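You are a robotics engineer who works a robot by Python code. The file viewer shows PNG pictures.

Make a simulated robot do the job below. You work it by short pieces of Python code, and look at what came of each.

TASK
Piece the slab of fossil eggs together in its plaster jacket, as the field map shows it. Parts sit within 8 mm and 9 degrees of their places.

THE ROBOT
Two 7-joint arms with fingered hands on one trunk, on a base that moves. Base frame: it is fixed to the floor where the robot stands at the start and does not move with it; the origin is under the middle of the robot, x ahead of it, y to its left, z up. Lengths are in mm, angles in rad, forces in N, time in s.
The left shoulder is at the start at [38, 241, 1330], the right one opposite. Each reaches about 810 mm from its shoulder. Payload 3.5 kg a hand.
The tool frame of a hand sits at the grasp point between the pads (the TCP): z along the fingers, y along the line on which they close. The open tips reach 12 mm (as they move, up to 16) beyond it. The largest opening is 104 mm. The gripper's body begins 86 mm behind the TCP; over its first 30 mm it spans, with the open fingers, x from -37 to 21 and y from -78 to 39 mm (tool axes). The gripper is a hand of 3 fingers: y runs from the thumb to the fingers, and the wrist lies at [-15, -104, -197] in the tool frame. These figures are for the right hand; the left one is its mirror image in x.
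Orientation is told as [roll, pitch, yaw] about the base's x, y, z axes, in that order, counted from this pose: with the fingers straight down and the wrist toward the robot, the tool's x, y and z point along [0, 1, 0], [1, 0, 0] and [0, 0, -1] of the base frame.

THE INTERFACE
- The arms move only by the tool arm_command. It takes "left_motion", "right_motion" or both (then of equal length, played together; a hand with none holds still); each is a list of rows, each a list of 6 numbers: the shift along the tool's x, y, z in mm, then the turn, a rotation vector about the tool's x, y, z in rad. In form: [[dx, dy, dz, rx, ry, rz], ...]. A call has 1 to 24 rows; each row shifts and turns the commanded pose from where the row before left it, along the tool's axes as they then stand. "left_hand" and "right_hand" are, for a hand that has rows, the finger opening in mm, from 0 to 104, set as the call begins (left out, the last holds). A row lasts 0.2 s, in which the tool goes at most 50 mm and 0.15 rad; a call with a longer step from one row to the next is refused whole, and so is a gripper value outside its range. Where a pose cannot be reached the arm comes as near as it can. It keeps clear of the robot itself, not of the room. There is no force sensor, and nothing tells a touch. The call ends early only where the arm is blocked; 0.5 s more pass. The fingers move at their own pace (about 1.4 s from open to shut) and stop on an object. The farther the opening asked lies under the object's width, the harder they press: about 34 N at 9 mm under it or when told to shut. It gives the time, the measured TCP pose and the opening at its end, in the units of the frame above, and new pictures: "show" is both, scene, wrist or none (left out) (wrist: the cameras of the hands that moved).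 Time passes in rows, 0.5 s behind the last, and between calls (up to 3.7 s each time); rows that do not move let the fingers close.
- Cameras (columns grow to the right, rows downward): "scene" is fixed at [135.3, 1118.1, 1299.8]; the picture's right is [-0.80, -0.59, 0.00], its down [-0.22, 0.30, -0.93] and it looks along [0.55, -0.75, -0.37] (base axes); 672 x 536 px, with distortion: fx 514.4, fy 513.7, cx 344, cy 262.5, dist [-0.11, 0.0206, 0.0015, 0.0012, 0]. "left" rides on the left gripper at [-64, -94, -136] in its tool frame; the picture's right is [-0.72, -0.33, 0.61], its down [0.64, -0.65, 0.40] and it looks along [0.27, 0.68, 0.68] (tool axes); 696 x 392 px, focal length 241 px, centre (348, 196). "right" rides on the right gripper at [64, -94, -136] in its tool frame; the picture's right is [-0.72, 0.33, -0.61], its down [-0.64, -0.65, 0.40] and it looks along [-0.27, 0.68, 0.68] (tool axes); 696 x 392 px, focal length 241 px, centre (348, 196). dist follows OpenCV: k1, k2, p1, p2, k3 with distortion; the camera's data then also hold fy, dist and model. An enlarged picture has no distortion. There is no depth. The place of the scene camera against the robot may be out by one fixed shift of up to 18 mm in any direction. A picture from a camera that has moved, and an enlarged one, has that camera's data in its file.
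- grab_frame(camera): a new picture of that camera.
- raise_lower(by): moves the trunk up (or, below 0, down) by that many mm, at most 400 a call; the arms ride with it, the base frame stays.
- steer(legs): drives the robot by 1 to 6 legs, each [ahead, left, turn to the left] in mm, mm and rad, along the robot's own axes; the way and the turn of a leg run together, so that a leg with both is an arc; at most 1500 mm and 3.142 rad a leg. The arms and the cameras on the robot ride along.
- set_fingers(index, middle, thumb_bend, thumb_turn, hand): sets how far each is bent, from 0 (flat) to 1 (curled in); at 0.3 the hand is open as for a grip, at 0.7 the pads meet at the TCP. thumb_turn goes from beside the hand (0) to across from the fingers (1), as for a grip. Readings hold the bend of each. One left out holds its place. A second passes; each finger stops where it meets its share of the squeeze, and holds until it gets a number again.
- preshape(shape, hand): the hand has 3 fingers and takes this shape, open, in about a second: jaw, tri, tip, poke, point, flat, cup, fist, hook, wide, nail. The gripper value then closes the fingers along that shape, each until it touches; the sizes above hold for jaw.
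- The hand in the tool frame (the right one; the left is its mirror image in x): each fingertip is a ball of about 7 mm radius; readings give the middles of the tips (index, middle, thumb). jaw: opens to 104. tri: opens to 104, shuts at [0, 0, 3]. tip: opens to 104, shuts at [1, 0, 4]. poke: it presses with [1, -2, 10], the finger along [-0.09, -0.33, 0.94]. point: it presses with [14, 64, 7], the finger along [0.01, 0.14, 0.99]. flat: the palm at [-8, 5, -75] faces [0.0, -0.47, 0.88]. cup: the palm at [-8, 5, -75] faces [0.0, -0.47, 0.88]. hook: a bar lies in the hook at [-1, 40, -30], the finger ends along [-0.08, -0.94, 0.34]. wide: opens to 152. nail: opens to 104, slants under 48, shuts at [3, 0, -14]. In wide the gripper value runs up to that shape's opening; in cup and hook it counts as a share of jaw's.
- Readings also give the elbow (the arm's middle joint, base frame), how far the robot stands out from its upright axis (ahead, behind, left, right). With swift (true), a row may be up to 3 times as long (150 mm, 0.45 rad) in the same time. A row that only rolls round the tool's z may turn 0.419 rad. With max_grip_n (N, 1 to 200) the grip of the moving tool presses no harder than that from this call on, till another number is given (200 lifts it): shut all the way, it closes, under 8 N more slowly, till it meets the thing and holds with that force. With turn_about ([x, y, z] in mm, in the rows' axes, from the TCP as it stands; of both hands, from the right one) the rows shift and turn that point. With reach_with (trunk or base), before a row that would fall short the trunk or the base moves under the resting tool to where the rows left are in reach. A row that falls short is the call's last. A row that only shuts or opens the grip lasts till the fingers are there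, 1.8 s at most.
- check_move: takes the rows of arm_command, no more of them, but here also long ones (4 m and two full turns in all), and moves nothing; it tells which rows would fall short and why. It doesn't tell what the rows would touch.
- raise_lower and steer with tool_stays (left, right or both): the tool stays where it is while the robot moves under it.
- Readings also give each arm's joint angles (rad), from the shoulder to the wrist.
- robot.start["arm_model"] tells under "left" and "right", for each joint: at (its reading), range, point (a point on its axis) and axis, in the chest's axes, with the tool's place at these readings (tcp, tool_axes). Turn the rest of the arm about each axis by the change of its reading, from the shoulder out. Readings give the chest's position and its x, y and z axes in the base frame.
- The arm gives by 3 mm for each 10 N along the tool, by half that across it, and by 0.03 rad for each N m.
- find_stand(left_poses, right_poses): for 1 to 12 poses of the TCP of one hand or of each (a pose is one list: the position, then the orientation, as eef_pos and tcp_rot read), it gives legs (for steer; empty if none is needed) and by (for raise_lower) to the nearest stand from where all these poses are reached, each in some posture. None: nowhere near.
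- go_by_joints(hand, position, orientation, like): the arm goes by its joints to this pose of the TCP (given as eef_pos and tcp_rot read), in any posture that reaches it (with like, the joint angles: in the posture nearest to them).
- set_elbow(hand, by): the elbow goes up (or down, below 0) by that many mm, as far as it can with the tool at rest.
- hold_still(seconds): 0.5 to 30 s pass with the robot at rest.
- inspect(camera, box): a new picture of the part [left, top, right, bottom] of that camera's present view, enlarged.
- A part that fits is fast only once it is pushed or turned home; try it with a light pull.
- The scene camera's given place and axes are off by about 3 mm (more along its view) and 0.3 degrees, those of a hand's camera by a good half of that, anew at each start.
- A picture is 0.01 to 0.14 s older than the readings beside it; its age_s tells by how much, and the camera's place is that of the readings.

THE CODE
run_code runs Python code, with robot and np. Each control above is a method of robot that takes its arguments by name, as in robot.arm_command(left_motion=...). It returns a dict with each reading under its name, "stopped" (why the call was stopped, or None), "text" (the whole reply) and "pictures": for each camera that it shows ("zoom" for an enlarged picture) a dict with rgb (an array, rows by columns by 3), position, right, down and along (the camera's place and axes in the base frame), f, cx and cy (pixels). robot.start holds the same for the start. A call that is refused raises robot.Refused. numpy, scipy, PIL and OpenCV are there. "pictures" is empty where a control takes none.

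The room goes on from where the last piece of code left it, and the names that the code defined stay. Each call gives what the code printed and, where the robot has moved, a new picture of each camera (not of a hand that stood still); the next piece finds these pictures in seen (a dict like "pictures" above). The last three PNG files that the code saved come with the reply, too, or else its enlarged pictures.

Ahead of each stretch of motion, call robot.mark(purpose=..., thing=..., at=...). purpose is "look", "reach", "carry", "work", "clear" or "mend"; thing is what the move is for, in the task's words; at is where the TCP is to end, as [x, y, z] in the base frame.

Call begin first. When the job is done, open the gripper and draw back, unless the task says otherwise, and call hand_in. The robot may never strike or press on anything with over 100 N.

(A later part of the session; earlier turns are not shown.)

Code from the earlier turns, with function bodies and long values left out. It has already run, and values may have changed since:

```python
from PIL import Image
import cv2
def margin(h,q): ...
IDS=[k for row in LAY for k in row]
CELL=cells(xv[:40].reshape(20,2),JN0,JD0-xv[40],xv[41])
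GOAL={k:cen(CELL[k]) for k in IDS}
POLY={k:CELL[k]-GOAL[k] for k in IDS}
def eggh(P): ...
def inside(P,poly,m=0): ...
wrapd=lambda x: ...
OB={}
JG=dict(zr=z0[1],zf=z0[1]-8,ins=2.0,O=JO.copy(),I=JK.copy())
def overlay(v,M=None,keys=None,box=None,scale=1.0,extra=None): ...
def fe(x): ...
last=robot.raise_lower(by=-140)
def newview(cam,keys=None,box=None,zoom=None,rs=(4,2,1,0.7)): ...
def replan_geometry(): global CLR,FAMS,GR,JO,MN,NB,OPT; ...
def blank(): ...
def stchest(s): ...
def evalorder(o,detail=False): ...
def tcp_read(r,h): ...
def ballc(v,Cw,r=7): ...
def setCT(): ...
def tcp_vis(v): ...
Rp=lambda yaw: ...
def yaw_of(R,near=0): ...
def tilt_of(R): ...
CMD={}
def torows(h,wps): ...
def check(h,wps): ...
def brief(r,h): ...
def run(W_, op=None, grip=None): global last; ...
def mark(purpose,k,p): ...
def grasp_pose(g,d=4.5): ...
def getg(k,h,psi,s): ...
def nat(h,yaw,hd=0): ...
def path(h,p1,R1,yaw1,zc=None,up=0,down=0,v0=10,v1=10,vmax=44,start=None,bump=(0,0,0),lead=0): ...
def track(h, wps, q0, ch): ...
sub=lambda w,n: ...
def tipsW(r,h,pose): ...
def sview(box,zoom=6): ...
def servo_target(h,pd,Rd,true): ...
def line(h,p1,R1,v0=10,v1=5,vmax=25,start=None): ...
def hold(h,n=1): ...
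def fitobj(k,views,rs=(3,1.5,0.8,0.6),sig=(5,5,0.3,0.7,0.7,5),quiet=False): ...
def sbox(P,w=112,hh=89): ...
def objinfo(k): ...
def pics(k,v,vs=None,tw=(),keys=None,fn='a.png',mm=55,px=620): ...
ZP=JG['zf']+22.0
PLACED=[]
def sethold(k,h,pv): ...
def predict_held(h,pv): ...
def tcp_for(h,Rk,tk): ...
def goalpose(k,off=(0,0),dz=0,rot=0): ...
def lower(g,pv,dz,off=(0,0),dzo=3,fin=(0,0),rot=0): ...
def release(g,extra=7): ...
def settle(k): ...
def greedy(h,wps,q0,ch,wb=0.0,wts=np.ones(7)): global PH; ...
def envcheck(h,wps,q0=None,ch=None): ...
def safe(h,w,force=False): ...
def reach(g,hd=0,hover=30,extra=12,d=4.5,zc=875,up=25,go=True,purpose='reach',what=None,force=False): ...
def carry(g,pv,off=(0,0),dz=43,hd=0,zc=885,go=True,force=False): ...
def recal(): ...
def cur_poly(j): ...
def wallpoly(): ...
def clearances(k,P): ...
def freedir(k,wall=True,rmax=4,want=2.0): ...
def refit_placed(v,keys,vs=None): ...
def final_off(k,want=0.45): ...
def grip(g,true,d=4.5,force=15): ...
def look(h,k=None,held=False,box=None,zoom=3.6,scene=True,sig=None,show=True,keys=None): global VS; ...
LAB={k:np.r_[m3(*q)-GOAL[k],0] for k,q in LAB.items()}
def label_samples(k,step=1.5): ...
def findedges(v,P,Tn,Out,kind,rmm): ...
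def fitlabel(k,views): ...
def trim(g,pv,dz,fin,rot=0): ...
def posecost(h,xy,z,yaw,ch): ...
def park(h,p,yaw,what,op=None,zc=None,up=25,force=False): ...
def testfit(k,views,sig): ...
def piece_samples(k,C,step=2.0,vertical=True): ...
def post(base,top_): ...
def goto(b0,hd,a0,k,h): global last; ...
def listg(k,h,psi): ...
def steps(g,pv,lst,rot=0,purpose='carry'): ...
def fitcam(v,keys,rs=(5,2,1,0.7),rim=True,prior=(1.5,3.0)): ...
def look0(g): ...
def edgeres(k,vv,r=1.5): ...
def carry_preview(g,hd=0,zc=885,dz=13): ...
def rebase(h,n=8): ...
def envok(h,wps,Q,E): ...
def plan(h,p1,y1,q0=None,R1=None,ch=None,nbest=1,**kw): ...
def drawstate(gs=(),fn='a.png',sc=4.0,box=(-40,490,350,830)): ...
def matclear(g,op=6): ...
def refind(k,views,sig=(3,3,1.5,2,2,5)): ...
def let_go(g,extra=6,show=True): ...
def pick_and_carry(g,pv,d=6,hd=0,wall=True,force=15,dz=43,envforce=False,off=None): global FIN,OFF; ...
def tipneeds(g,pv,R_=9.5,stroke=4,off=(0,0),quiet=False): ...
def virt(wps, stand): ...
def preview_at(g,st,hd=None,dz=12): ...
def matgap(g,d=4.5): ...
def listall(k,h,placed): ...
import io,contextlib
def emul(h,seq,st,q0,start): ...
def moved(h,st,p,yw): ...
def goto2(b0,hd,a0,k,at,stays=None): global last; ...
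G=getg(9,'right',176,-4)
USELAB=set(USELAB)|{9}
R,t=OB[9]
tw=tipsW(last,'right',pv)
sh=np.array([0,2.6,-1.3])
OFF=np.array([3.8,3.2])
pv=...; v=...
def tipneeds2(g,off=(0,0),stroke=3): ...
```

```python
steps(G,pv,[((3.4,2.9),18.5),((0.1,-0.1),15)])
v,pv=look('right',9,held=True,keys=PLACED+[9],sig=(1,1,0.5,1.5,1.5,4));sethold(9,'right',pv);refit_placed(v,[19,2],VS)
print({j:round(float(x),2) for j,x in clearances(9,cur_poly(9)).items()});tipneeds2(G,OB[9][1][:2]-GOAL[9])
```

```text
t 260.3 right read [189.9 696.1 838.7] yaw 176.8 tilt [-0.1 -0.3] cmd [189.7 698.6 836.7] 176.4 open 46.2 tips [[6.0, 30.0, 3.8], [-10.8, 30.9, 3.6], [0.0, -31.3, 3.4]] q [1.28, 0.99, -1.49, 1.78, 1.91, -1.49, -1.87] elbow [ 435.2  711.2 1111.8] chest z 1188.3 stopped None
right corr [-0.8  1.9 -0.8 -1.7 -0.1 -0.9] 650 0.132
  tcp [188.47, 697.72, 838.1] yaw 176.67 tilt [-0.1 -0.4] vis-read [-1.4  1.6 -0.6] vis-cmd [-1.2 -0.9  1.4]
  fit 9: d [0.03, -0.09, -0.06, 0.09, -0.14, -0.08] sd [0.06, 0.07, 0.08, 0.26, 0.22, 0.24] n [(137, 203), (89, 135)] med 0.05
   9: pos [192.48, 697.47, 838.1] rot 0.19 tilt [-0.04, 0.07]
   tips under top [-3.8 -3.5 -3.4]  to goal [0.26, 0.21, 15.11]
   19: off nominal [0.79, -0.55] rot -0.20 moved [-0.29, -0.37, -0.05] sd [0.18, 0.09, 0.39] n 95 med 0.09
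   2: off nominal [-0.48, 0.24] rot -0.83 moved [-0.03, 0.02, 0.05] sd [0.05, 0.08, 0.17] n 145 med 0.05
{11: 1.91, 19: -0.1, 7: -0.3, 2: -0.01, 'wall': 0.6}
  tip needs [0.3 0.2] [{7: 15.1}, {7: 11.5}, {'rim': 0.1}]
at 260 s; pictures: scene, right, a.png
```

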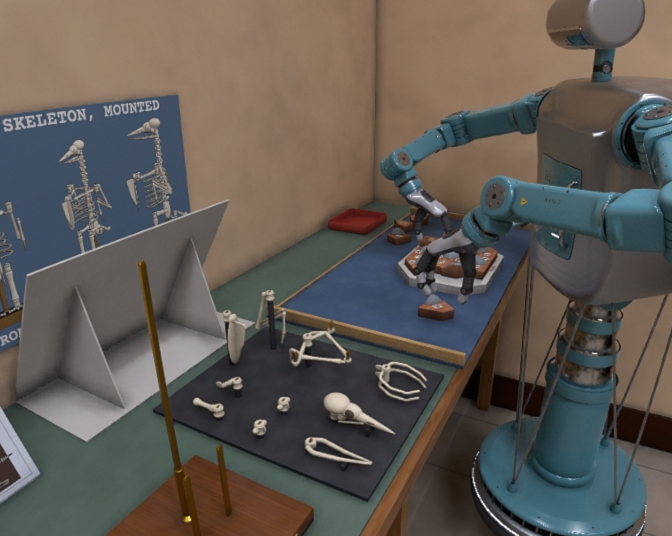

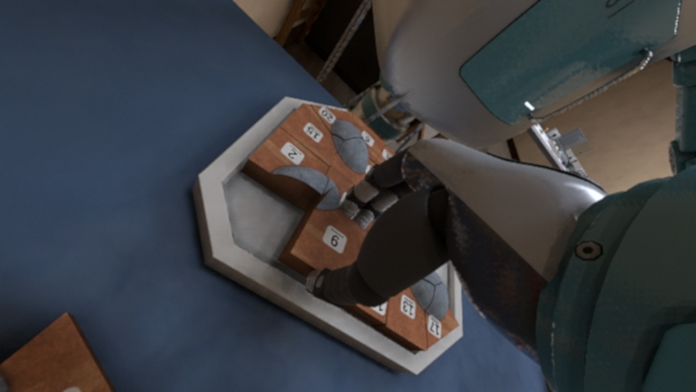

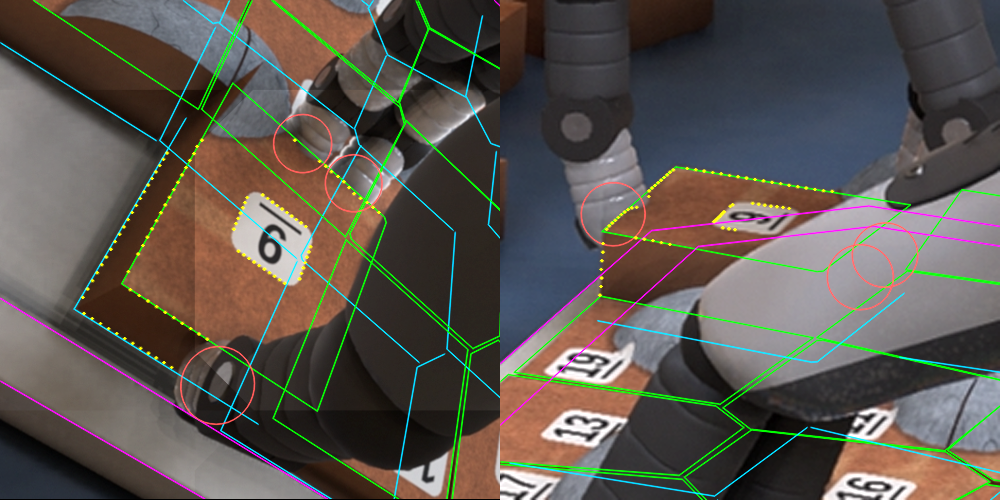

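```python
ok,v,pv=let_go(G,2);print(ok);refit_placed(v,[19,2],VS);listg(4,'right',89)
```

```text
t 261.3 right read [189.8 696.1 838.8] yaw 176.7 tilt [-0.1 -0.5] cmd [189.7 698.6 836.7] 176.4 open 53.6 tips [[6.3, 34.5, 3.8], [-10.7, 34.9, 3.3], [0.9, -35.7, 3.3]] q [1.28, 0.99, -1.49, 1.78, 1.91, -1.49, -1.87] elbow [ 435.2  711.2 1111.8] chest z 1188.3 stopped None
right corr [-0.8  2.1 -0.8 -1.9  0.1 -1. ] 641 0.127
  tcp [188.38, 697.89, 838.07] yaw 176.65 tilt [-0.1 -0.4] vis-read [-1.4  1.8 -0.7] vis-cmd [-1.3 -0.7  1.4]
  fit 9: d [0.73, 0.52, -0.18, 0.18, 0.12, -1.31] sd [0.06, 0.08, 0.11, 0.27, 0.27, 0.21] n [(134, 201), (47, 88)] med 0.03
   9: pos [193.22, 697.99, 822.81] rot -1.12 tilt [0.12, -0.18]
   tips under top [11.6 12.2 11.8]  to goal [1.0, 0.72, -0.18]
  refind 9: pos [193.22, 697.99, 822.8] rot -1.12 tilt [0.12, -0.2] to goal [0.99, 0.72, -0.19] n 182 sd [0.06, 0.08, 0.11, 0.26, 0.27, 0.21] med 0.029
   9: off nominal [1.03, 0.8] rot -1.17 moved [0.04, 0.08, -0.05] sd [0.06, 0.06, 0.2] n 183 med 0.05
True
   19: off nominal [0.72, -0.47] rot 0.00 moved [-0.07, 0.08, 0.2] sd [0.2, 0.1, 0.42] n 86 med 0.06
   2: off nominal [-0.48, 0.26] rot -0.79 moved [-0.01, 0.02, 0.04] sd [0.05, 0.09, 0.17] n 138 med 0.04
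  piece 4 psi 89 skew 2 w 57.1 s_com 1.6
   s 4 mg 4.0 H {9: 10} dist {9: 0.0} M {}
   s 6 mg 6.0 H {9: 12} dist {9: 0.0} M {}
   s 8 mg 8.0 H {9: 14} dist {7: 12.6, 9: 0.0} M {}
   s 10 mg 8.8 H {9: 16} dist {7: 10.6, 2: 11.9, 9: 0.0} M {}
   s 12 mg 6.8 H {9: 17} dist {7: 8.6, 2: 10.4, 9: 0.0} M {}
   s 14 mg 4.8 H {9: 18, 7: 15} dist {7: 6.6, 2: 9.0, 9: 0.0} M {}
at 261 s; pictures: scene, right, a.png
```

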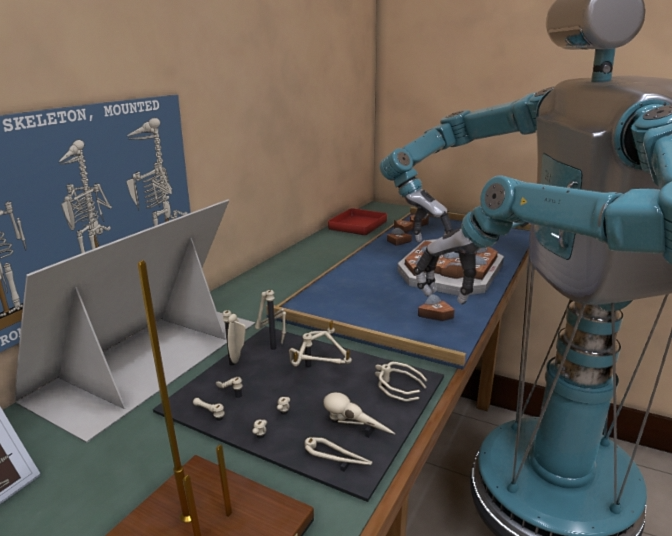

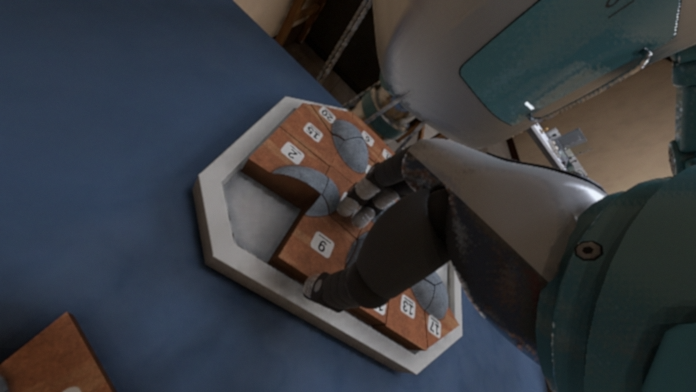

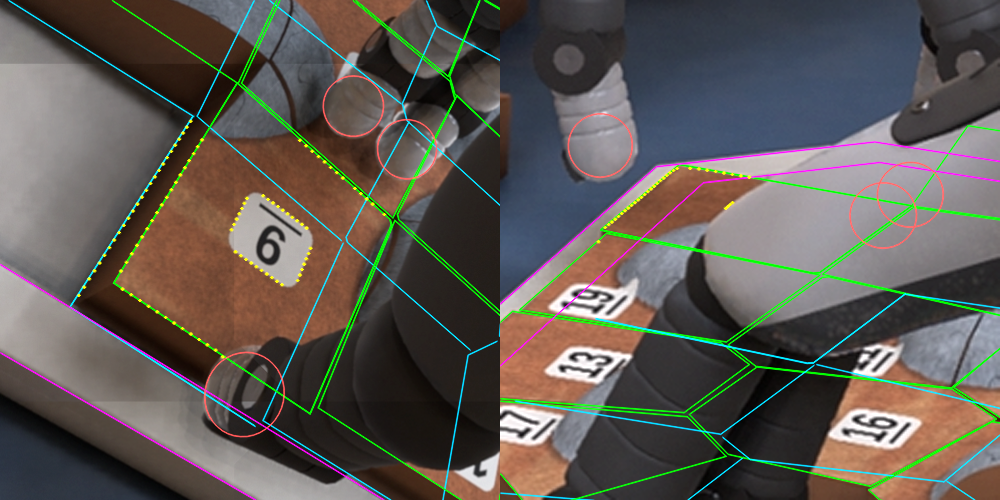

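```python
G=getg(4,'right',89,4);print(G['s'],G['mg'],G['w'],G['balls'])
ok=carry_preview(G,hd=30);print(ok);print(freedir(4,wall=False,rmax=6,want=2.6))
if ok and reach(G,hd=30,extra=11): v,pv=look0(G);pics(4,v,None,tipsW(last,'right',pv),px=600,keys=[4,14]);matgap(G)
```

```text
4.0 4.043353851620845 56.9920880966728 [[-31.7  -9.3]
 [-31.3   7.7]
 [ 39.4  -4.9]]
 plan right: cost 5.5 margin 0.21 bump 30,0 lead 0 rows 12
  env ok n 12/12 elbow X 437..508 zmin 1111 wrist/cam X 183..553 Ymax 940 minmargin 0.21 qend [1.21, 1.18, -1.51, 0.83, 1.99, -1.72, -2.71]
 plan right: cost 7.3 margin 0.20 bump 0,0 lead -0.7 rows 15
  env ok n 15/15 elbow X 491..579 zmin 1123 wrist/cam X 340..553 Ymax 940 minmargin 0.20 qend [0.94, 1.61, -1.44, 2.24, 1.54, -0.48, -0.57]
pick [460.9 836.4 808.3] 160.7 place [245.8 691.3 835.5] 88.6 10 every row is in reach
True
  at goal {7: 1.15, 2: -0.03, 9: -0.91, 'wall': 0.89} offset [3.8 3.2] clr 2.82
[3.8 3.2]
 plan right: cost 5.1 margin 0.20 bump 30,0 lead 0 rows 11
  env ok n 11/11 elbow X 437..509 zmin 1111 wrist/cam X 183..553 Ymax 940 minmargin 0.20 qend [1.26, 1.24, -1.5, 0.93, 1.98, -1.77, -2.65]
t 262.1 right read [189.  697.  866.5] yaw 176.7 tilt [-0.  -0.5] cmd [189.9 698.8 862.9] 176.4 open 54.2 tips [[6.3, 34.5, 3.8], [-10.7, 34.9, 3.3], [0.9, -35.7, 3.3]] q [1.31, 1.02, -1.46, 1.82, 1.95, -1.54, -1.82] elbow [ 439.4  706.8 1116.5] chest z 1188.3 stopped None
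t 264.4 right read [460.4 835.2 841.2] yaw 161.3 tilt [0.2 0.1] cmd [460.9 836.4 838.3] 160.7 open 67.3 tips [[5.9, 40.6, 3.3], [-10.7, 41.0, 3.8], [0.2, -41.5, 3.2]] q [1.24, 1.24, -1.45, 0.94, 1.96, -1.78, -2.65] elbow [ 498.   676.5 1132.4] chest z 1190.7 stopped None
right corr [-2.3  3.2 -1.5 -0.7 -0.6  0.3] 209 0.056
  tcp [458.8, 837.46, 840.86] yaw 161.23 tilt [0.1 0.1] vis-read [-1.6  2.2 -0.3] vis-cmd [-2.1  1.   2.5]
  fit 4: d [-0.12, -0.05, -0.06, 0.02, 0.02, -0.29] sd [0.08, 0.06, 0.09, 0.1, 0.09, 0.17] n [(170, 179)] med 0.08
   label 4 [-0.07, 1.35] 32 0.02
[{'rail': 107.8}, {'rail': 123.6}, {'rail': 85.6}]
at 264 s; pictures: scene, right, a.png
```

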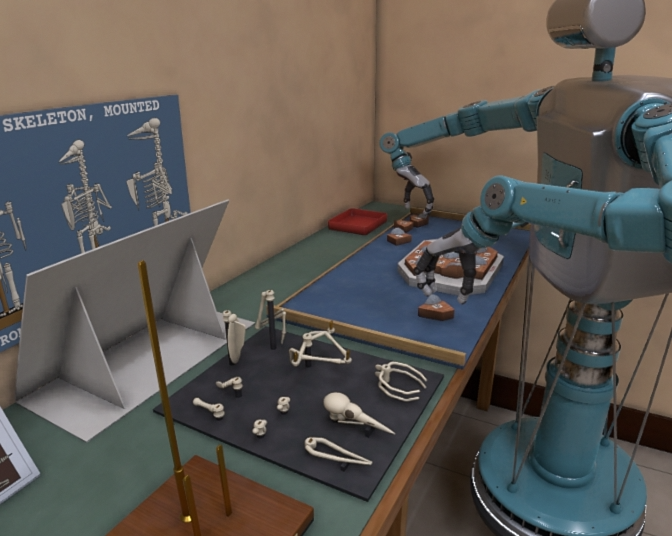

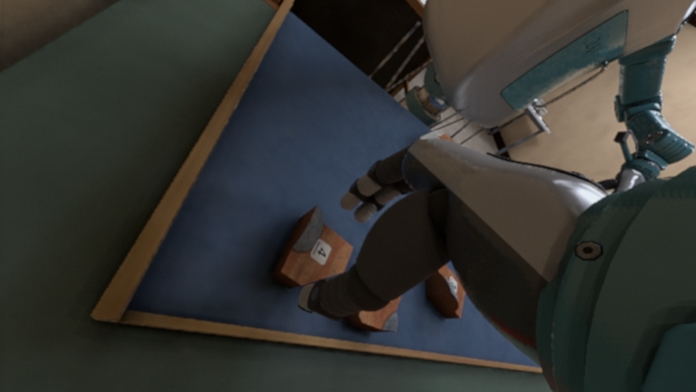

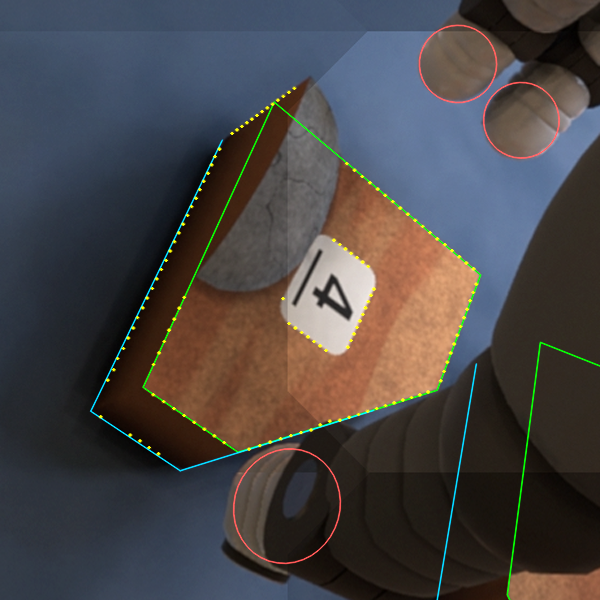

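```python
ex=[]
for Y,z,col in ((890,786.8,(255,0,0)),(900,786.8,(0,255,0)),(910,786.8,(0,0,255))):
    ex.append((np.array([[x,Y,z] for x in np.linspace(400,560,12)]+[[x,Y,z] for x in np.linspace(560,400,12)]),col))
im=overlay(v,keys=[4,14],extra=ex,box=[200,800,1727,1407],scale=0.8);Image.fromarray(cv2.convertScaleAbs(im,alpha=1.5)).save('a.png')
p,y=grasp_pose(G);print(tipsW(last,'right',(p,Rp(y))))
```

```text
[[452.7 796.1 805. ]
 [436.9 801.3 804.5]
 [474.9 875.4 805.1]]
at 264 s; pictures: a.png
```

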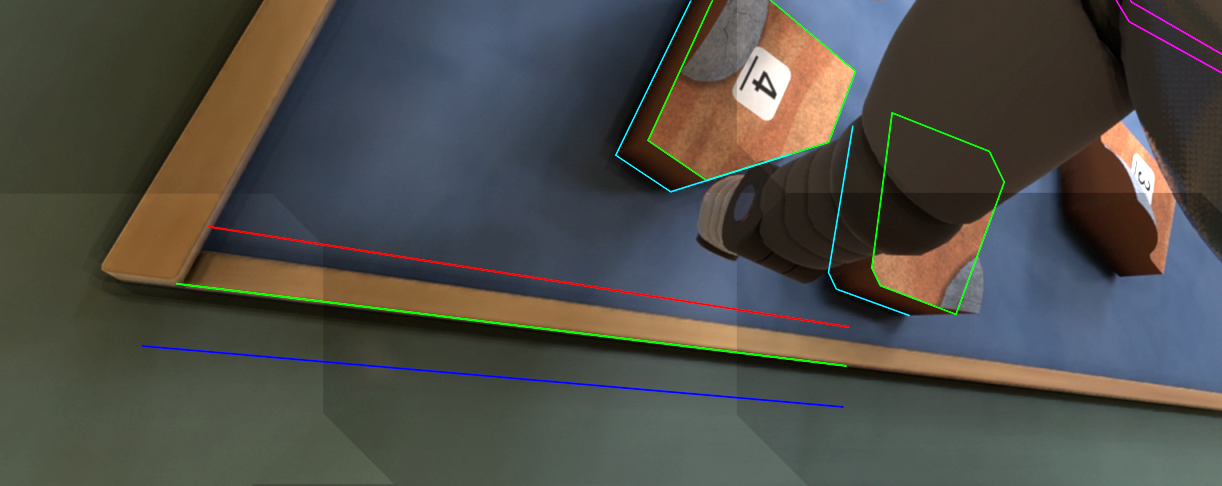

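```python
v,pv=pick_and_carry(G,pv,d=4.6,hd=30,off=(3.9,3.2))
R,t=OB[4];print(np.round((tipsW(last,'right',pv)-t)@R,1).tolist())
for o in ((3.8,3.2),(2,1.6),(0.3,0.3)): tipneeds2(G,o,0)
```

```text
t 265.4 right read [462.  834.  809.7] yaw 160.2 tilt [0.1 0.2] cmd [462.8 835.3 805.7] 159.9 open 67.3 tips [[5.9, 40.6, 3.3], [-10.7, 41.0, 3.8], [0.2, -41.5, 3.2]] q [1.16, 1.19, -1.45, 0.84, 1.97, -1.73, -2.7] elbow [ 490.6  679.4 1119.4] chest z 1190.7 stopped None
t 267.1 right read [462.  834.  809.4] yaw 160.3 tilt [0.1 0.2] cmd [462.8 835.3 805.7] 159.9 open 50.6 tips [[6.0, 30.9, 3.8], [-11.5, 32.2, 4.1], [-0.5, -34.2, 3.6]] q [1.16, 1.19, -1.45, 0.84, 1.97, -1.73, -2.7] elbow [ 490.6  679.4 1119.4] chest z 1190.7 stopped None
right corr [-0.2  2.8 -0.3  0.2  1.1  0. ] 190 0.106
  tcp [461.0, 835.37, 808.18] yaw 160.17 tilt [0.1 0.1] vis-read [-1.   1.4 -1.2] vis-cmd [-1.8  0.1  2.5]
  fit 4: d [0.25, 0.3, 0.06, 0.24, 0.23, -0.34] sd [0.07, 0.07, 0.08, 0.26, 0.24, 0.2] n [(114, 178), (146, 188)] med 0.06
   4: pos [455.91, 834.25, 808.84] rot 71.43 tilt [0.25, -0.25]
   tips under top [-4.4 -4.8 -4.3]  to goal [214.03, 138.9, -14.15]
  final offset [ 0.8 -0. ] {7: 1.95, 2: -0.11, 9: -0.11, 'wall': 0.09}
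  tip needs [0 0] [{9: 17.3}, {9: 14.3}, {'rim': 0.5}]
  clr at OFF {7: 5.21, 2: 2.8, 9: 2.91, 'wall': -4.13}
 plan right: cost 6.8 margin 0.21 bump 0,0 lead 0 rows 14
  env ok n 14/14 elbow X 488..582 zmin 1119 wrist/cam X 344..556 Ymax 939 minmargin 0.21 qend [1.32, 1.66, -1.71, 2.27, 1.63, -0.57, -0.62]
t 270.3 right read [249.4 691.1 866.7] yaw 89.2 tilt [0.2 0.4] cmd [249.8 694.  863.6] 88.7 open 50.2 tips [[6.0, 30.9, 3.8], [-11.5, 32.2, 4.1], [-0.5, -34.2, 3.6]] q [1.14, 1.66, -1.54, 2.29, 1.63, -0.56, -0.61] elbow [ 575.9  592.  1188.4] chest z 1190.6 stopped None
right corr [ 0.9  2.3 -1.1  0.5  0.4 -0.7] 1033 0.118
  tcp [248.15, 692.89, 865.04] yaw 89.05 tilt [0.2 0.5] vis-read [-1.2  1.8 -1.7] vis-cmd [-1.6 -1.1  1.5]
  fit 4: d [0.09, 0.04, -0.65, -0.89, -0.75, -0.11] sd [0.14, 0.12, 0.19, 0.42, 0.43, 0.28] n [(82, 177), (109, 197)] med 0.05
   4: pos [245.52, 697.38, 865.02] rot 0.22 tilt [-1.03, 0.93]
   tips under top [-3.5 -3.6 -4.2]  to goal [3.64, 2.03, 42.03]
[[-28.5, -9.8, -3.5], [-29.4, 7.7, -3.6], [36.8, -4.7, -4.2]]
  tip needs [3.8 3.2] [{9: 14.1}, {9: 11.6}, {'rim': 0.9}]
  tip needs [2.  1.6] [{9: 15.6}, {9: 11.6}, {'rim': 0.9}]
  tip needs [0.3 0.3] [{9: 15.9}, {9: 11.6}, {'rim': 0.9}]
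at 270 s; pictures: scene, right, a.png
```

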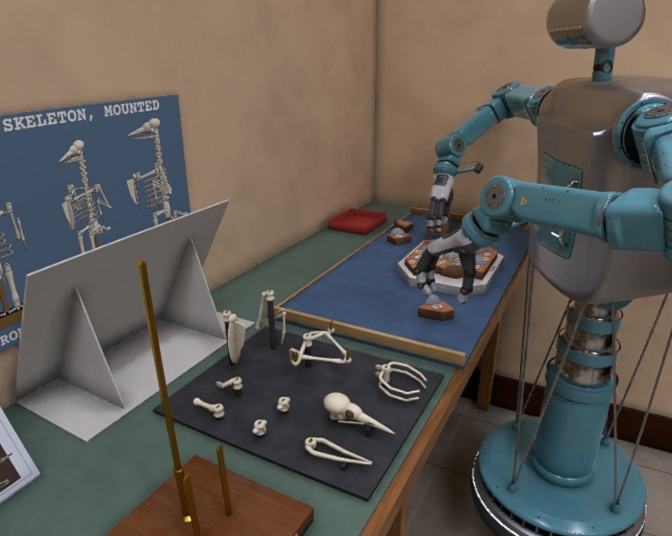

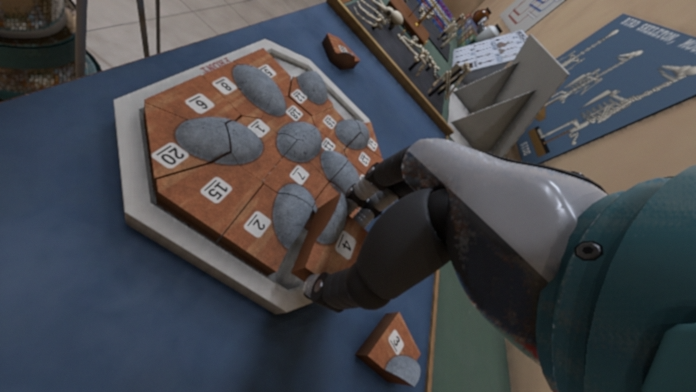

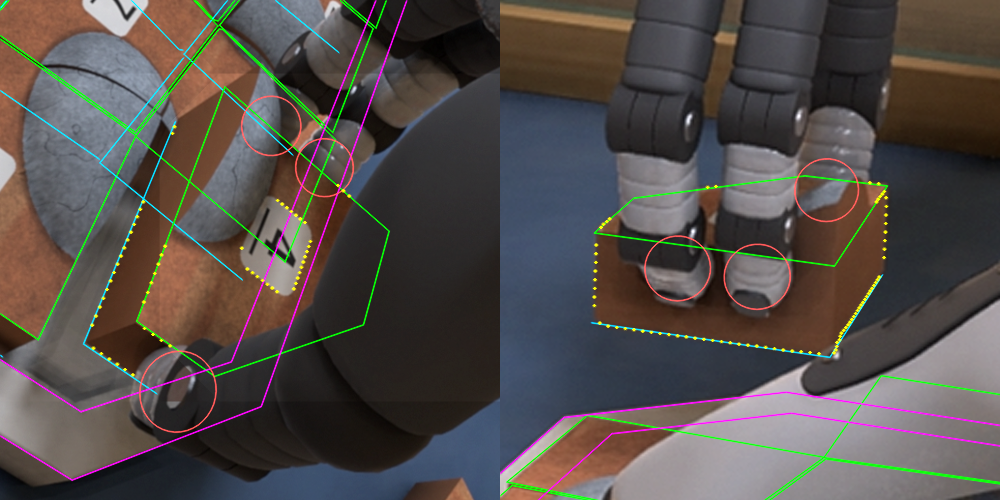

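```python
steps(G,pv,[((3.8,3.1),18),((-0.1,-0.2),15.5)])
v,pv=look('right',4,held=True,keys=PLACED+[4],sig=(1,1,0.5,1.5,1.5,4));sethold(4,'right',pv);refit_placed(v,[9,2,7],VS)
print({j:round(float(x),2) for j,x in clearances(4,cur_poly(4)).items()});tipneeds2(G,OB[4][1][:2]-GOAL[4])
```

```text
t 271.7 right read [245.  689.5 839.5] yaw 88.7 tilt [-0.9 -0.7] cmd [246.  691.8 836.9] 88.5 open 50.2 tips [[6.0, 30.9, 3.8], [-11.5, 32.2, 4.1], [-0.5, -34.2, 3.6]] q [1.09, 1.62, -1.59, 2.26, 1.54, -0.46, -0.58] elbow [ 574.2  602.7 1181.5] chest z 1190.6 stopped None
right corr [ 0.4  0.5 -0.1  0.9  1.1  0.2] 1006 0.129
  tcp [244.68, 690.88, 838.85] yaw 88.60 tilt [-1.  -0.6] vis-read [-0.3  1.4 -0.6] vis-cmd [-1.3 -0.9  1.9]
  fit 4: d [0.38, -0.2, 0.44, -0.12, 0.36, -0.03] sd [0.15, 0.12, 0.19, 0.57, 0.37, 0.32] n [(64, 131), (33, 125)] med 0.03
   4: pos [242.48, 695.19, 839.41] rot -0.28 tilt [0.48, -0.05]
   tips under top [-4.1 -4.3 -4.4]  to goal [0.59, -0.16, 16.42]
   9: off nominal [1.18, 0.69] rot -0.99 moved [0.14, -0.12, 0.17] sd [0.62, 0.12, 0.48] n 61 med 0.11
   2: off nominal [-0.4, 0.18] rot -0.82 moved [0.09, -0.08, -0.03] sd [0.06, 0.05, 0.18] n 147 med 0.06
   7: off nominal [-0.4, 0.41] rot -0.87 moved [0.21, -0.32, 0.07] sd [0.13, 0.08, 0.42] n 68 med 0.07
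{7: 1.45, 2: -0.04, 9: -0.24, 'wall': 0.31}
  tip needs [ 0.6 -0.2] [{9: 16.6}, {9: 12.3}, {'rim': 1.1}]
at 272 s; pictures: scene, right, a.png
```

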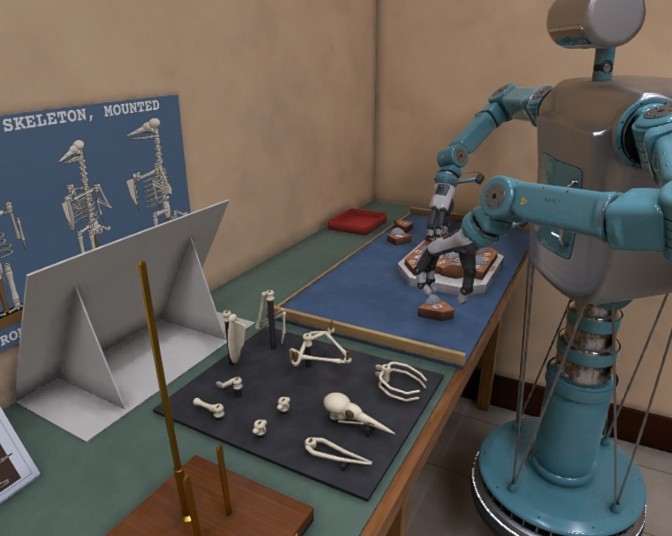

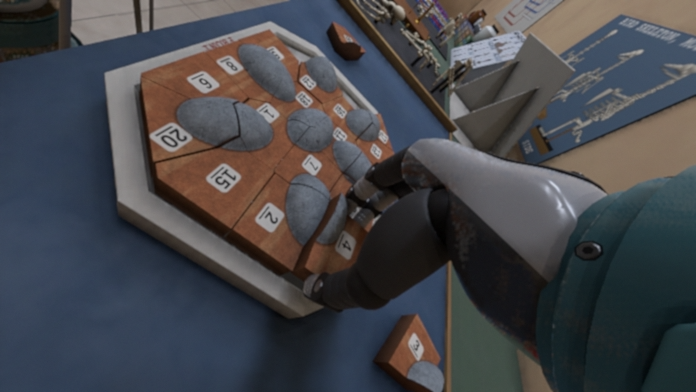

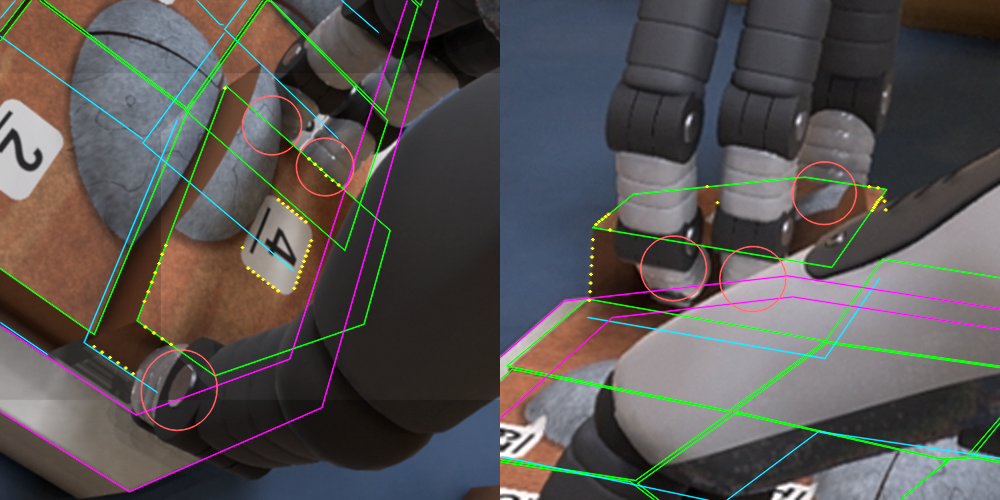

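```python
h='right';p=CMD[h][0]+[-1.0,0,0];mark('carry',4,p);run({h:line(h,p,CMD[h][1],v0=4,v1=4,vmax=8)})
v,pv=look('right',4,held=True,keys=PLACED+[4],sig=(1,1,0.4,1.5,1.5,4),show=False);sethold(4,'right',pv)
c=clearances(4,cur_poly(4));print({j:round(float(x),2) for j,x in c.items()})
if c['wall']>0.1: ok,v,pv=let_go(G,2);print(ok);refit_placed(v,[9,2,7],VS)
```

```text
t 272.2 right read [244.5 690.3 840.4] yaw 88.7 tilt [-0.9 -0.7] cmd [245.  691.8 836.9] 88.5 open 50.2 tips [[6.0, 30.9, 3.8], [-11.5, 32.2, 4.1], [-0.5, -34.2, 3.6]] q [1.09, 1.62, -1.58, 2.26, 1.54, -0.46, -0.58] elbow [ 573.2  601.1 1178.4] chest z 1190.6 stopped None
right corr [ 1.1  1.  -0.6 -0.   1.2 -1. ] 1010 0.115
  tcp [244.4, 691.14, 839.06] yaw 88.55 tilt [-1.  -0.6] vis-read [-0.1  0.8 -1.3] vis-cmd [-0.6 -0.7  2.1]
  fit 4: d [0.06, -0.05, 0.06, -0.51, 0.11, 0.04] sd [0.15, 0.11, 0.19, 0.61, 0.46, 0.32] n [(57, 138), (33, 125)] med 0.02
   4: pos [242.26, 695.41, 839.68] rot -0.29 tilt [0.61, 0.48]
   tips under top [-4.3 -4.3 -4.5]  to goal [0.38, 0.06, 16.69]
{7: 1.24, 2: 0.2, 9: -0.46, 'wall': 0.5}
t 273.2 right read [244.4 690.3 840.5] yaw 88.7 tilt [-1.  -0.7] cmd [245.  691.8 836.9] 88.5 open 57.9 tips [[6.2, 35.9, 3.3], [-11.2, 36.9, 3.9], [0.5, -38.1, 2.4]] q [1.09, 1.62, -1.58, 2.26, 1.54, -0.46, -0.58] elbow [ 573.2  601.1 1178.4] chest z 1190.6 stopped None
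right corr [ 0.9  1.3 -0.4  0.1  1.3 -0.9] 1009 0.115
  tcp [244.07, 691.48, 839.32] yaw 88.59 tilt [-1.  -0.6] vis-read [-0.4  1.1 -1.2] vis-cmd [-0.9 -0.3  2.4]
  fit 4: d [0.2, -0.19, 0.07, -0.05, -0.16, -1.23] sd [0.51, 0.42, 0.82, 0.92, 0.72, 0.54] n [(42, 125), (17, 94)] med 0.02
   4: pos [242.46, 695.22, 823.05] rot -1.51 tilt [-0.16, 0.05]
   tips under top [13.6 13.2 13.1]  to goal [0.58, -0.13, 0.07]
  refind 4: pos [242.32, 695.34, 822.82] rot -1.62 tilt [-0.01, -0.04] to goal [0.43, -0.01, -0.17] n 64 sd [0.5, 0.41, 0.8, 0.92, 0.68, 0.53] med 0.023
   4: off nominal [0.53, -0.1] rot -1.58 moved [0.1, -0.09, 0.03] sd [0.09, 0.1, 0.44] n 59 med 0.02
True
   9: off nominal [1.33, 0.66] rot -0.85 moved [0.16, -0.03, 0.15] sd [0.6, 0.11, 0.48] n 69 med 0.09
   2: off nominal [-0.39, 0.08] rot -0.61 moved [0.01, -0.11, 0.21] sd [0.06, 0.05, 0.16] n 133 med 0.04
   7: off nominal [-0.39, 0.42] rot -0.69 moved [0.01, 0.01, 0.18] sd [0.13, 0.08, 0.43] n 67 med 0.05
at 273 s; pictures: scene, right, a.png
```

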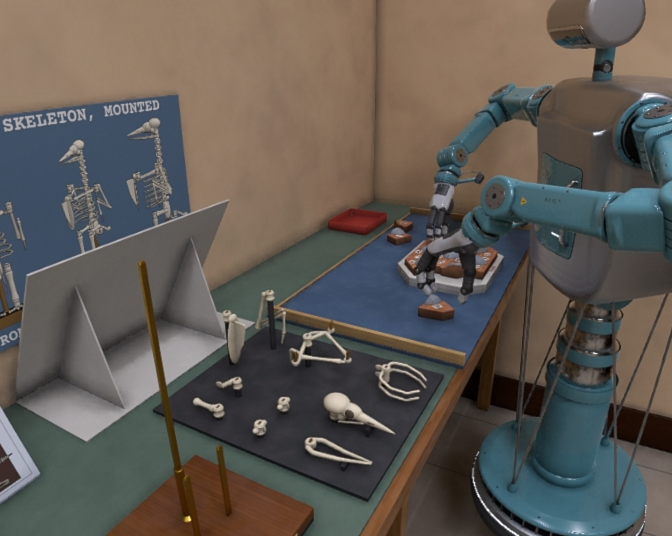

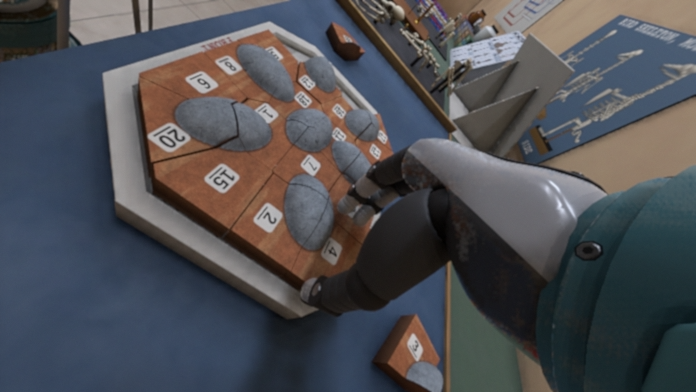

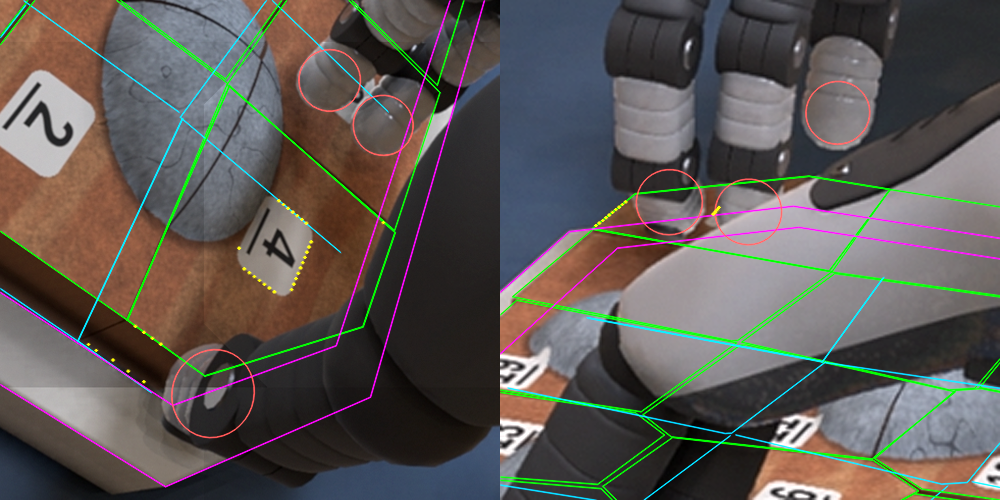

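```python
G10=getg(10,'left',21,1);G3=getg(3,'right',-5,0);print(G10['w'],G10['balls'],G3['w'],G3['balls'])
print(carry_preview(G10,hd=30,dz=1));print(carry_preview(G3,hd=30));print(freedir(10,wall=True,rmax=6,want=2.2))
```

```text
56.487881471305556 [[ -6.9  32.3]
 [-22.8  26.3]
 [ 12.5 -35.7]] 51.9981996892046 [[ -3.4  32.4]
 [ 13.6  31. ]
 [ -2.8 -33.9]]
 plan left: cost 2.7 margin 0.21 bump 0,0 lead 0 rows 7
  env ok n 7/7 elbow X -401..-363 zmin 1048 wrist/cam X -268..-93 Ymax 476 minmargin 0.21 qend [1.07, 0.77, -1.52, 2.12, 0.57, -0.95, 0.7]
 plan left: cost 6.6 margin 0.00 bump 30,0 lead 0 rows 10
  env ok n 10/10 elbow X -370..-203 zmin 982 wrist/cam X -172..139 Ymax 498 minmargin 0.00 qend [0.98, 0.07, -1.71, 2.1, 0.18, -1.9, 1.67]
pick [-127.4  571.8  808.3] -16.8 place [ 44.3 550.2 823.5] 20.8 7 left hand would fall short: row 14, 15 (row 14: the arm would meet the robot's body; short by 12.0 mm and 0.035 rad; the last pose is in reach with the trunk moved by 100.0 mm; with reach_with the robot looks for a place from which the rows are in reach)
False
 plan right: cost 3.4 margin 0.20 bump -40,0 lead 0 rows 9
  env ok n 9/9 elbow X 548..585 zmin 1153 wrist/cam X 314..369 Ymax 780 minmargin 0.20 qend [1.09, 1.46, -1.54, 1.89, 1.3, -0.39, 0.0]
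 plan right: cost 12.7 margin 0.00 bump 90,0 lead 0.7 rows 15
  env ok n 15/15 elbow X 196..559 zmin 1064 wrist/cam X -45..363 Ymax 780 minmargin 0.00 qend [1.47, 0.18, -1.97, 2.16, 0.82, -1.93, 2.65]
pick [266.3 822.6 808.3] 58.0 place [ 26.2 598.6 835.5] -4.7 9 every row is in reach
True
  at goal {12: -0.53, 5: 0.92, 'wall': 0.89} offset [-0.3 -0.4] clr -0.03
[-0.3 -0.4]
at 273 s; pictures: scene
```

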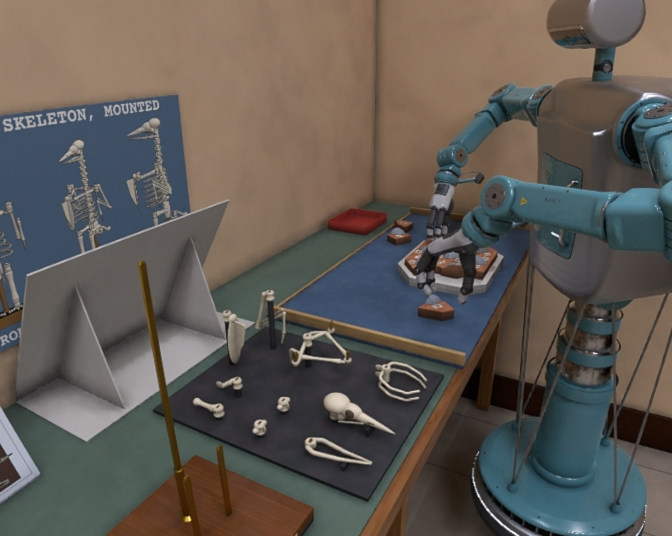

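```python
def vcheck(h,seq,st):
    out=[];wps=[];q=None;cur=None
    for g,yk,yp,dz in seq:
        p,y=grasp_pose(g);y=yk+wrapd(y-yk);R,t=OB[g['k']];loc=R.T@(p-t);pp=np.r_[GOAL[g['k']],ZP+dz]+loc
        (p_,R_,y_),(pp_,Rq,yp_)=virt([(p,Rp(y),y),(pp,Rp(yp),yp)],st)
        with contextlib.redirect_stdout(io.StringIO()):
            b1=plan(h,p_,y_,q0=q,zc=875,up=25,down=30,nbest=2,**({'start':cur} if cur else {}))[0]
            if b1[6] is None: return out+['fail pick']
            b2=plan(h,pp_,yp_,q0=b1[6][-1],zc=885,up=30,down=40,start=b1[5][-1],nbest=2)[0]
            if b2[6] is None: return out+['fail place']
        wps+=[b1[5],b2[5]];q=b2[6][-1];cur=b2[5][-1];n=24//len(wps)
        out.append((g['k'],round(b1[1],2),round(b2[1],2),round(float(margin(h,q[None])[0]),2),check(h,sum([sub(w,n) for w in wps],[]))[:130]))
    return out
G14=getg(14,'right',175,0)
for st in ((-144,29.6,240),(-156,29.6,238),(-156,29.6,225),(-150,22,240)):
    print(st,vcheck('left',[(G10,-17,21,0)],st));print('    ',vcheck('right',[(G3,58,-5,13),(G14,-97,175,13)],st))
```

```text
(-144, 29.6, 240) [(10, np.float64(0.22), np.float64(0.04), 0.15, "left hand would fall short: row 15 (row 15: the arm would meet the robot's body; short by 29.0 mm and 0.087 rad; the last pose is ")]
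     [(3, np.float64(0.23), np.float64(0.0), 0.07, 'every row is in reach'), (14, np.float64(0.03), np.float64(0.2), 0.69, 'every row is in reach')]
(-156, 29.6, 238) [(10, np.float64(0.22), np.float64(0.06), 0.16, "left hand would fall short: row 15 (row 15: the arm would meet the robot's body; short by 19.0 mm and 0.052 rad; the last pose is ")]
     [(3, np.float64(0.23), np.float64(0.0), 0.08, 'every row is in reach'), (14, np.float64(0.04), np.float64(0.2), 0.68, 'every row is in reach')]
(-156, 29.6, 225) [(10, np.float64(0.23), np.float64(0.09), 0.19, 'every row is in reach')]
     [(3, np.float64(0.23), np.float64(0.0), 0.08, 'every row is in reach'), (14, np.float64(0.04), np.float64(0.19), 0.64, 'every row is in reach')]
(-150, 22, 240) [(10, np.float64(0.21), np.float64(0.0), 0.1, "left hand would fall short: row 14 (row 14: the arm would meet the robot's body; short by 26.0 mm and 0.07 rad; the last pose is i")]
     [(3, np.float64(0.23), np.float64(0.0), 0.08, 'every row is in reach'), (14, np.float64(0.04), np.float64(0.16), 0.59, 'every row is in reach')]
at 273 s; pictures: scene
```

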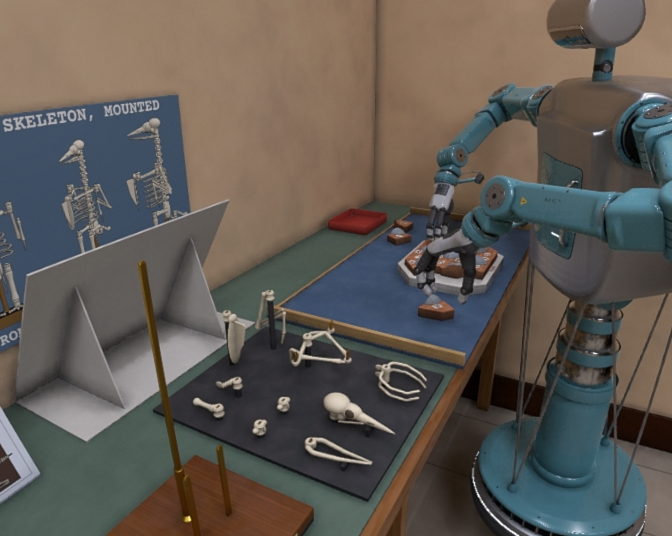

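```python
st=(-169,29.6,217);r1=vcheck('left',[(G10,-17,21,0)],st);r2=vcheck('right',[(G3,58,-5,13),(G14,-97,175,13)],st);print(r1,r2)
if all('every row' in x[-1] for x in r1+r2):
    W_={};ops={}
    for g,hv in ((G10,38),(G3,45)):
        h=g['h'];p,y=grasp_pose(g);y=nat(h,y,30);(pp,Rq,yy),=virt([(p+[0,0,hv],Rp(y),y)],st)
        w,q=plan(h,pp,yy,zc=880,up=25 if h=='right' else 0,down=10,v1=14);print(h,pp,yy)
        if safe(h,w): W_[h]=w;ops[h]=g['w']+11
    if len(W_)==2:
        mark('reach',10,grasp_pose(G10)[0]);run(W_,op=ops);goto2(*st,10,grasp_pose(G10)[0])
        G=G10;v,pv=look0(G);pics(10,v,None,tipsW(last,'left',pv),px=600)
```

```text
[(10, np.float64(0.23), np.float64(0.13), 0.22, 'every row is in reach')] [(3, np.float64(0.23), np.float64(0.0), 0.08, 'every row is in reach'), (14, np.float64(0.04), np.float64(0.18), 0.61, 'every row is in reach')]
 plan left: cost 2.3 margin 0.23 bump 0,0 lead 0 rows 6
left [-152.2  615.1  846.3] -16.83392871081124
  env ok n 6/6 elbow X -401..-368 zmin 1074 wrist/cam X -270..-118 Ymax 520 minmargin 0.23 qend [1.21, 0.74, -1.48, 2.02, 0.79, -0.94, 0.59]
 plan right: cost 3.3 margin 0.23 bump 0,0 lead 0 rows 8
right [241.6 865.8 853.3] 58.03166414989035
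  env ok n 8/8 elbow X 533..577 zmin 1149 wrist/cam X 289..353 Ymax 823 minmargin 0.23 qend [1.16, 1.39, -1.41, 1.8, 1.45, -0.58, -0.11]
t 275.3 left read [-152.   618.   844.9] yaw -16.4 tilt [-0.2  0.2] cmd [-152.2  615.1  846.3] -16.8 open 66.2 tips [[-6.8, 40.0, 3.7], [10.9, 41.0, 3.2], [0.3, -40.5, 3.3]] q [1.21, 0.74, -1.48, 2.01, 0.78, -0.94, 0.6] elbow [-366.2  303.  1071.6] chest z 1190.7 stopped None
t 275.3 right read [239.9 863.4 855.7] yaw 58.5 tilt [0.  0.1] cmd [241.6 865.8 853.3] 58.0 open 61.0 tips [[5.9, 39.6, 4.0], [-10.7, 37.9, 3.6], [0.6, -39.5, 3.0]] q [1.17, 1.4, -1.4, 1.82, 1.45, -0.59, -0.1] elbow [ 533.7  647.3 1146.7] chest z 1190.7 stopped None
[-49.85718593699574, -0.23225644353611435, 0.00019304781897333534]
stopped None at [ 219.2 -164.8    0. ] 29.588939174728626 stands out [542.0, 240.0, 484.0, 595.0]
time_s: 276.4
left_eef_pos: [550.5, 209.5, 845.3]
left_tcp_rot: [0.005, -0.005, -0.141]
left_grip_width: 66.2
left_shape: jaw
left_bend: [0.44, 0.44, 0.46, 0.99]
left_fingertips: [[-6.8, 40.0, 3.7], [
t 276.4 left read [-127.4  575.1  845.3] yaw -16.4 tilt [-0.3  0.3] cmd [-127.6  572.2  846.7] -16.8 open 66.2 tips [[-6.8, 40.0, 3.7], [10.9, 41.0, 3.2], [0.3, -40.5, 3.3]] q [1.21, 0.74, -1.48, 2.01, 0.78, -0.94, 0.6] elbow [-341.9  259.8 1073.6] chest z 1190.4 stopped None
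t 276.4 right read [264.5 819.1 857. ] yaw 58.5 tilt [-0.1 -0.1] cmd [266.2 821.4 854.6] 58.0 open 61.0 tips [[5.9, 39.6, 4.0], [-10.7, 37.9, 3.6], [0.6, -39.5, 3.0]] q [1.17, 1.4, -1.4, 1.82, 1.44, -0.59, -0.1] elbow [ 559.   604.9 1148.6] chest z 1190.4 stopped None
left corr [ 0.6  1.5 -1.1 -2.3 -0.8  0.4] 477 0.08
  tcp [-128.61, 577.22, 844.78] yaw -16.32 tilt [-0.3  0.2] vis-read [-1.2  2.1 -0.5] vis-cmd [-1.   5.1 -2. ]
  fit 10: d [0.02, 0.04, -0.03, -0.0, -0.03, -0.02] sd [0.05, 0.07, 0.09, 0.09, 0.09, 0.14] n [(154, 199)] med 0.03
   label 10 [0.01, -0.45] 44 0.02
at 276 s; pictures: scene, right, left, a.png
```

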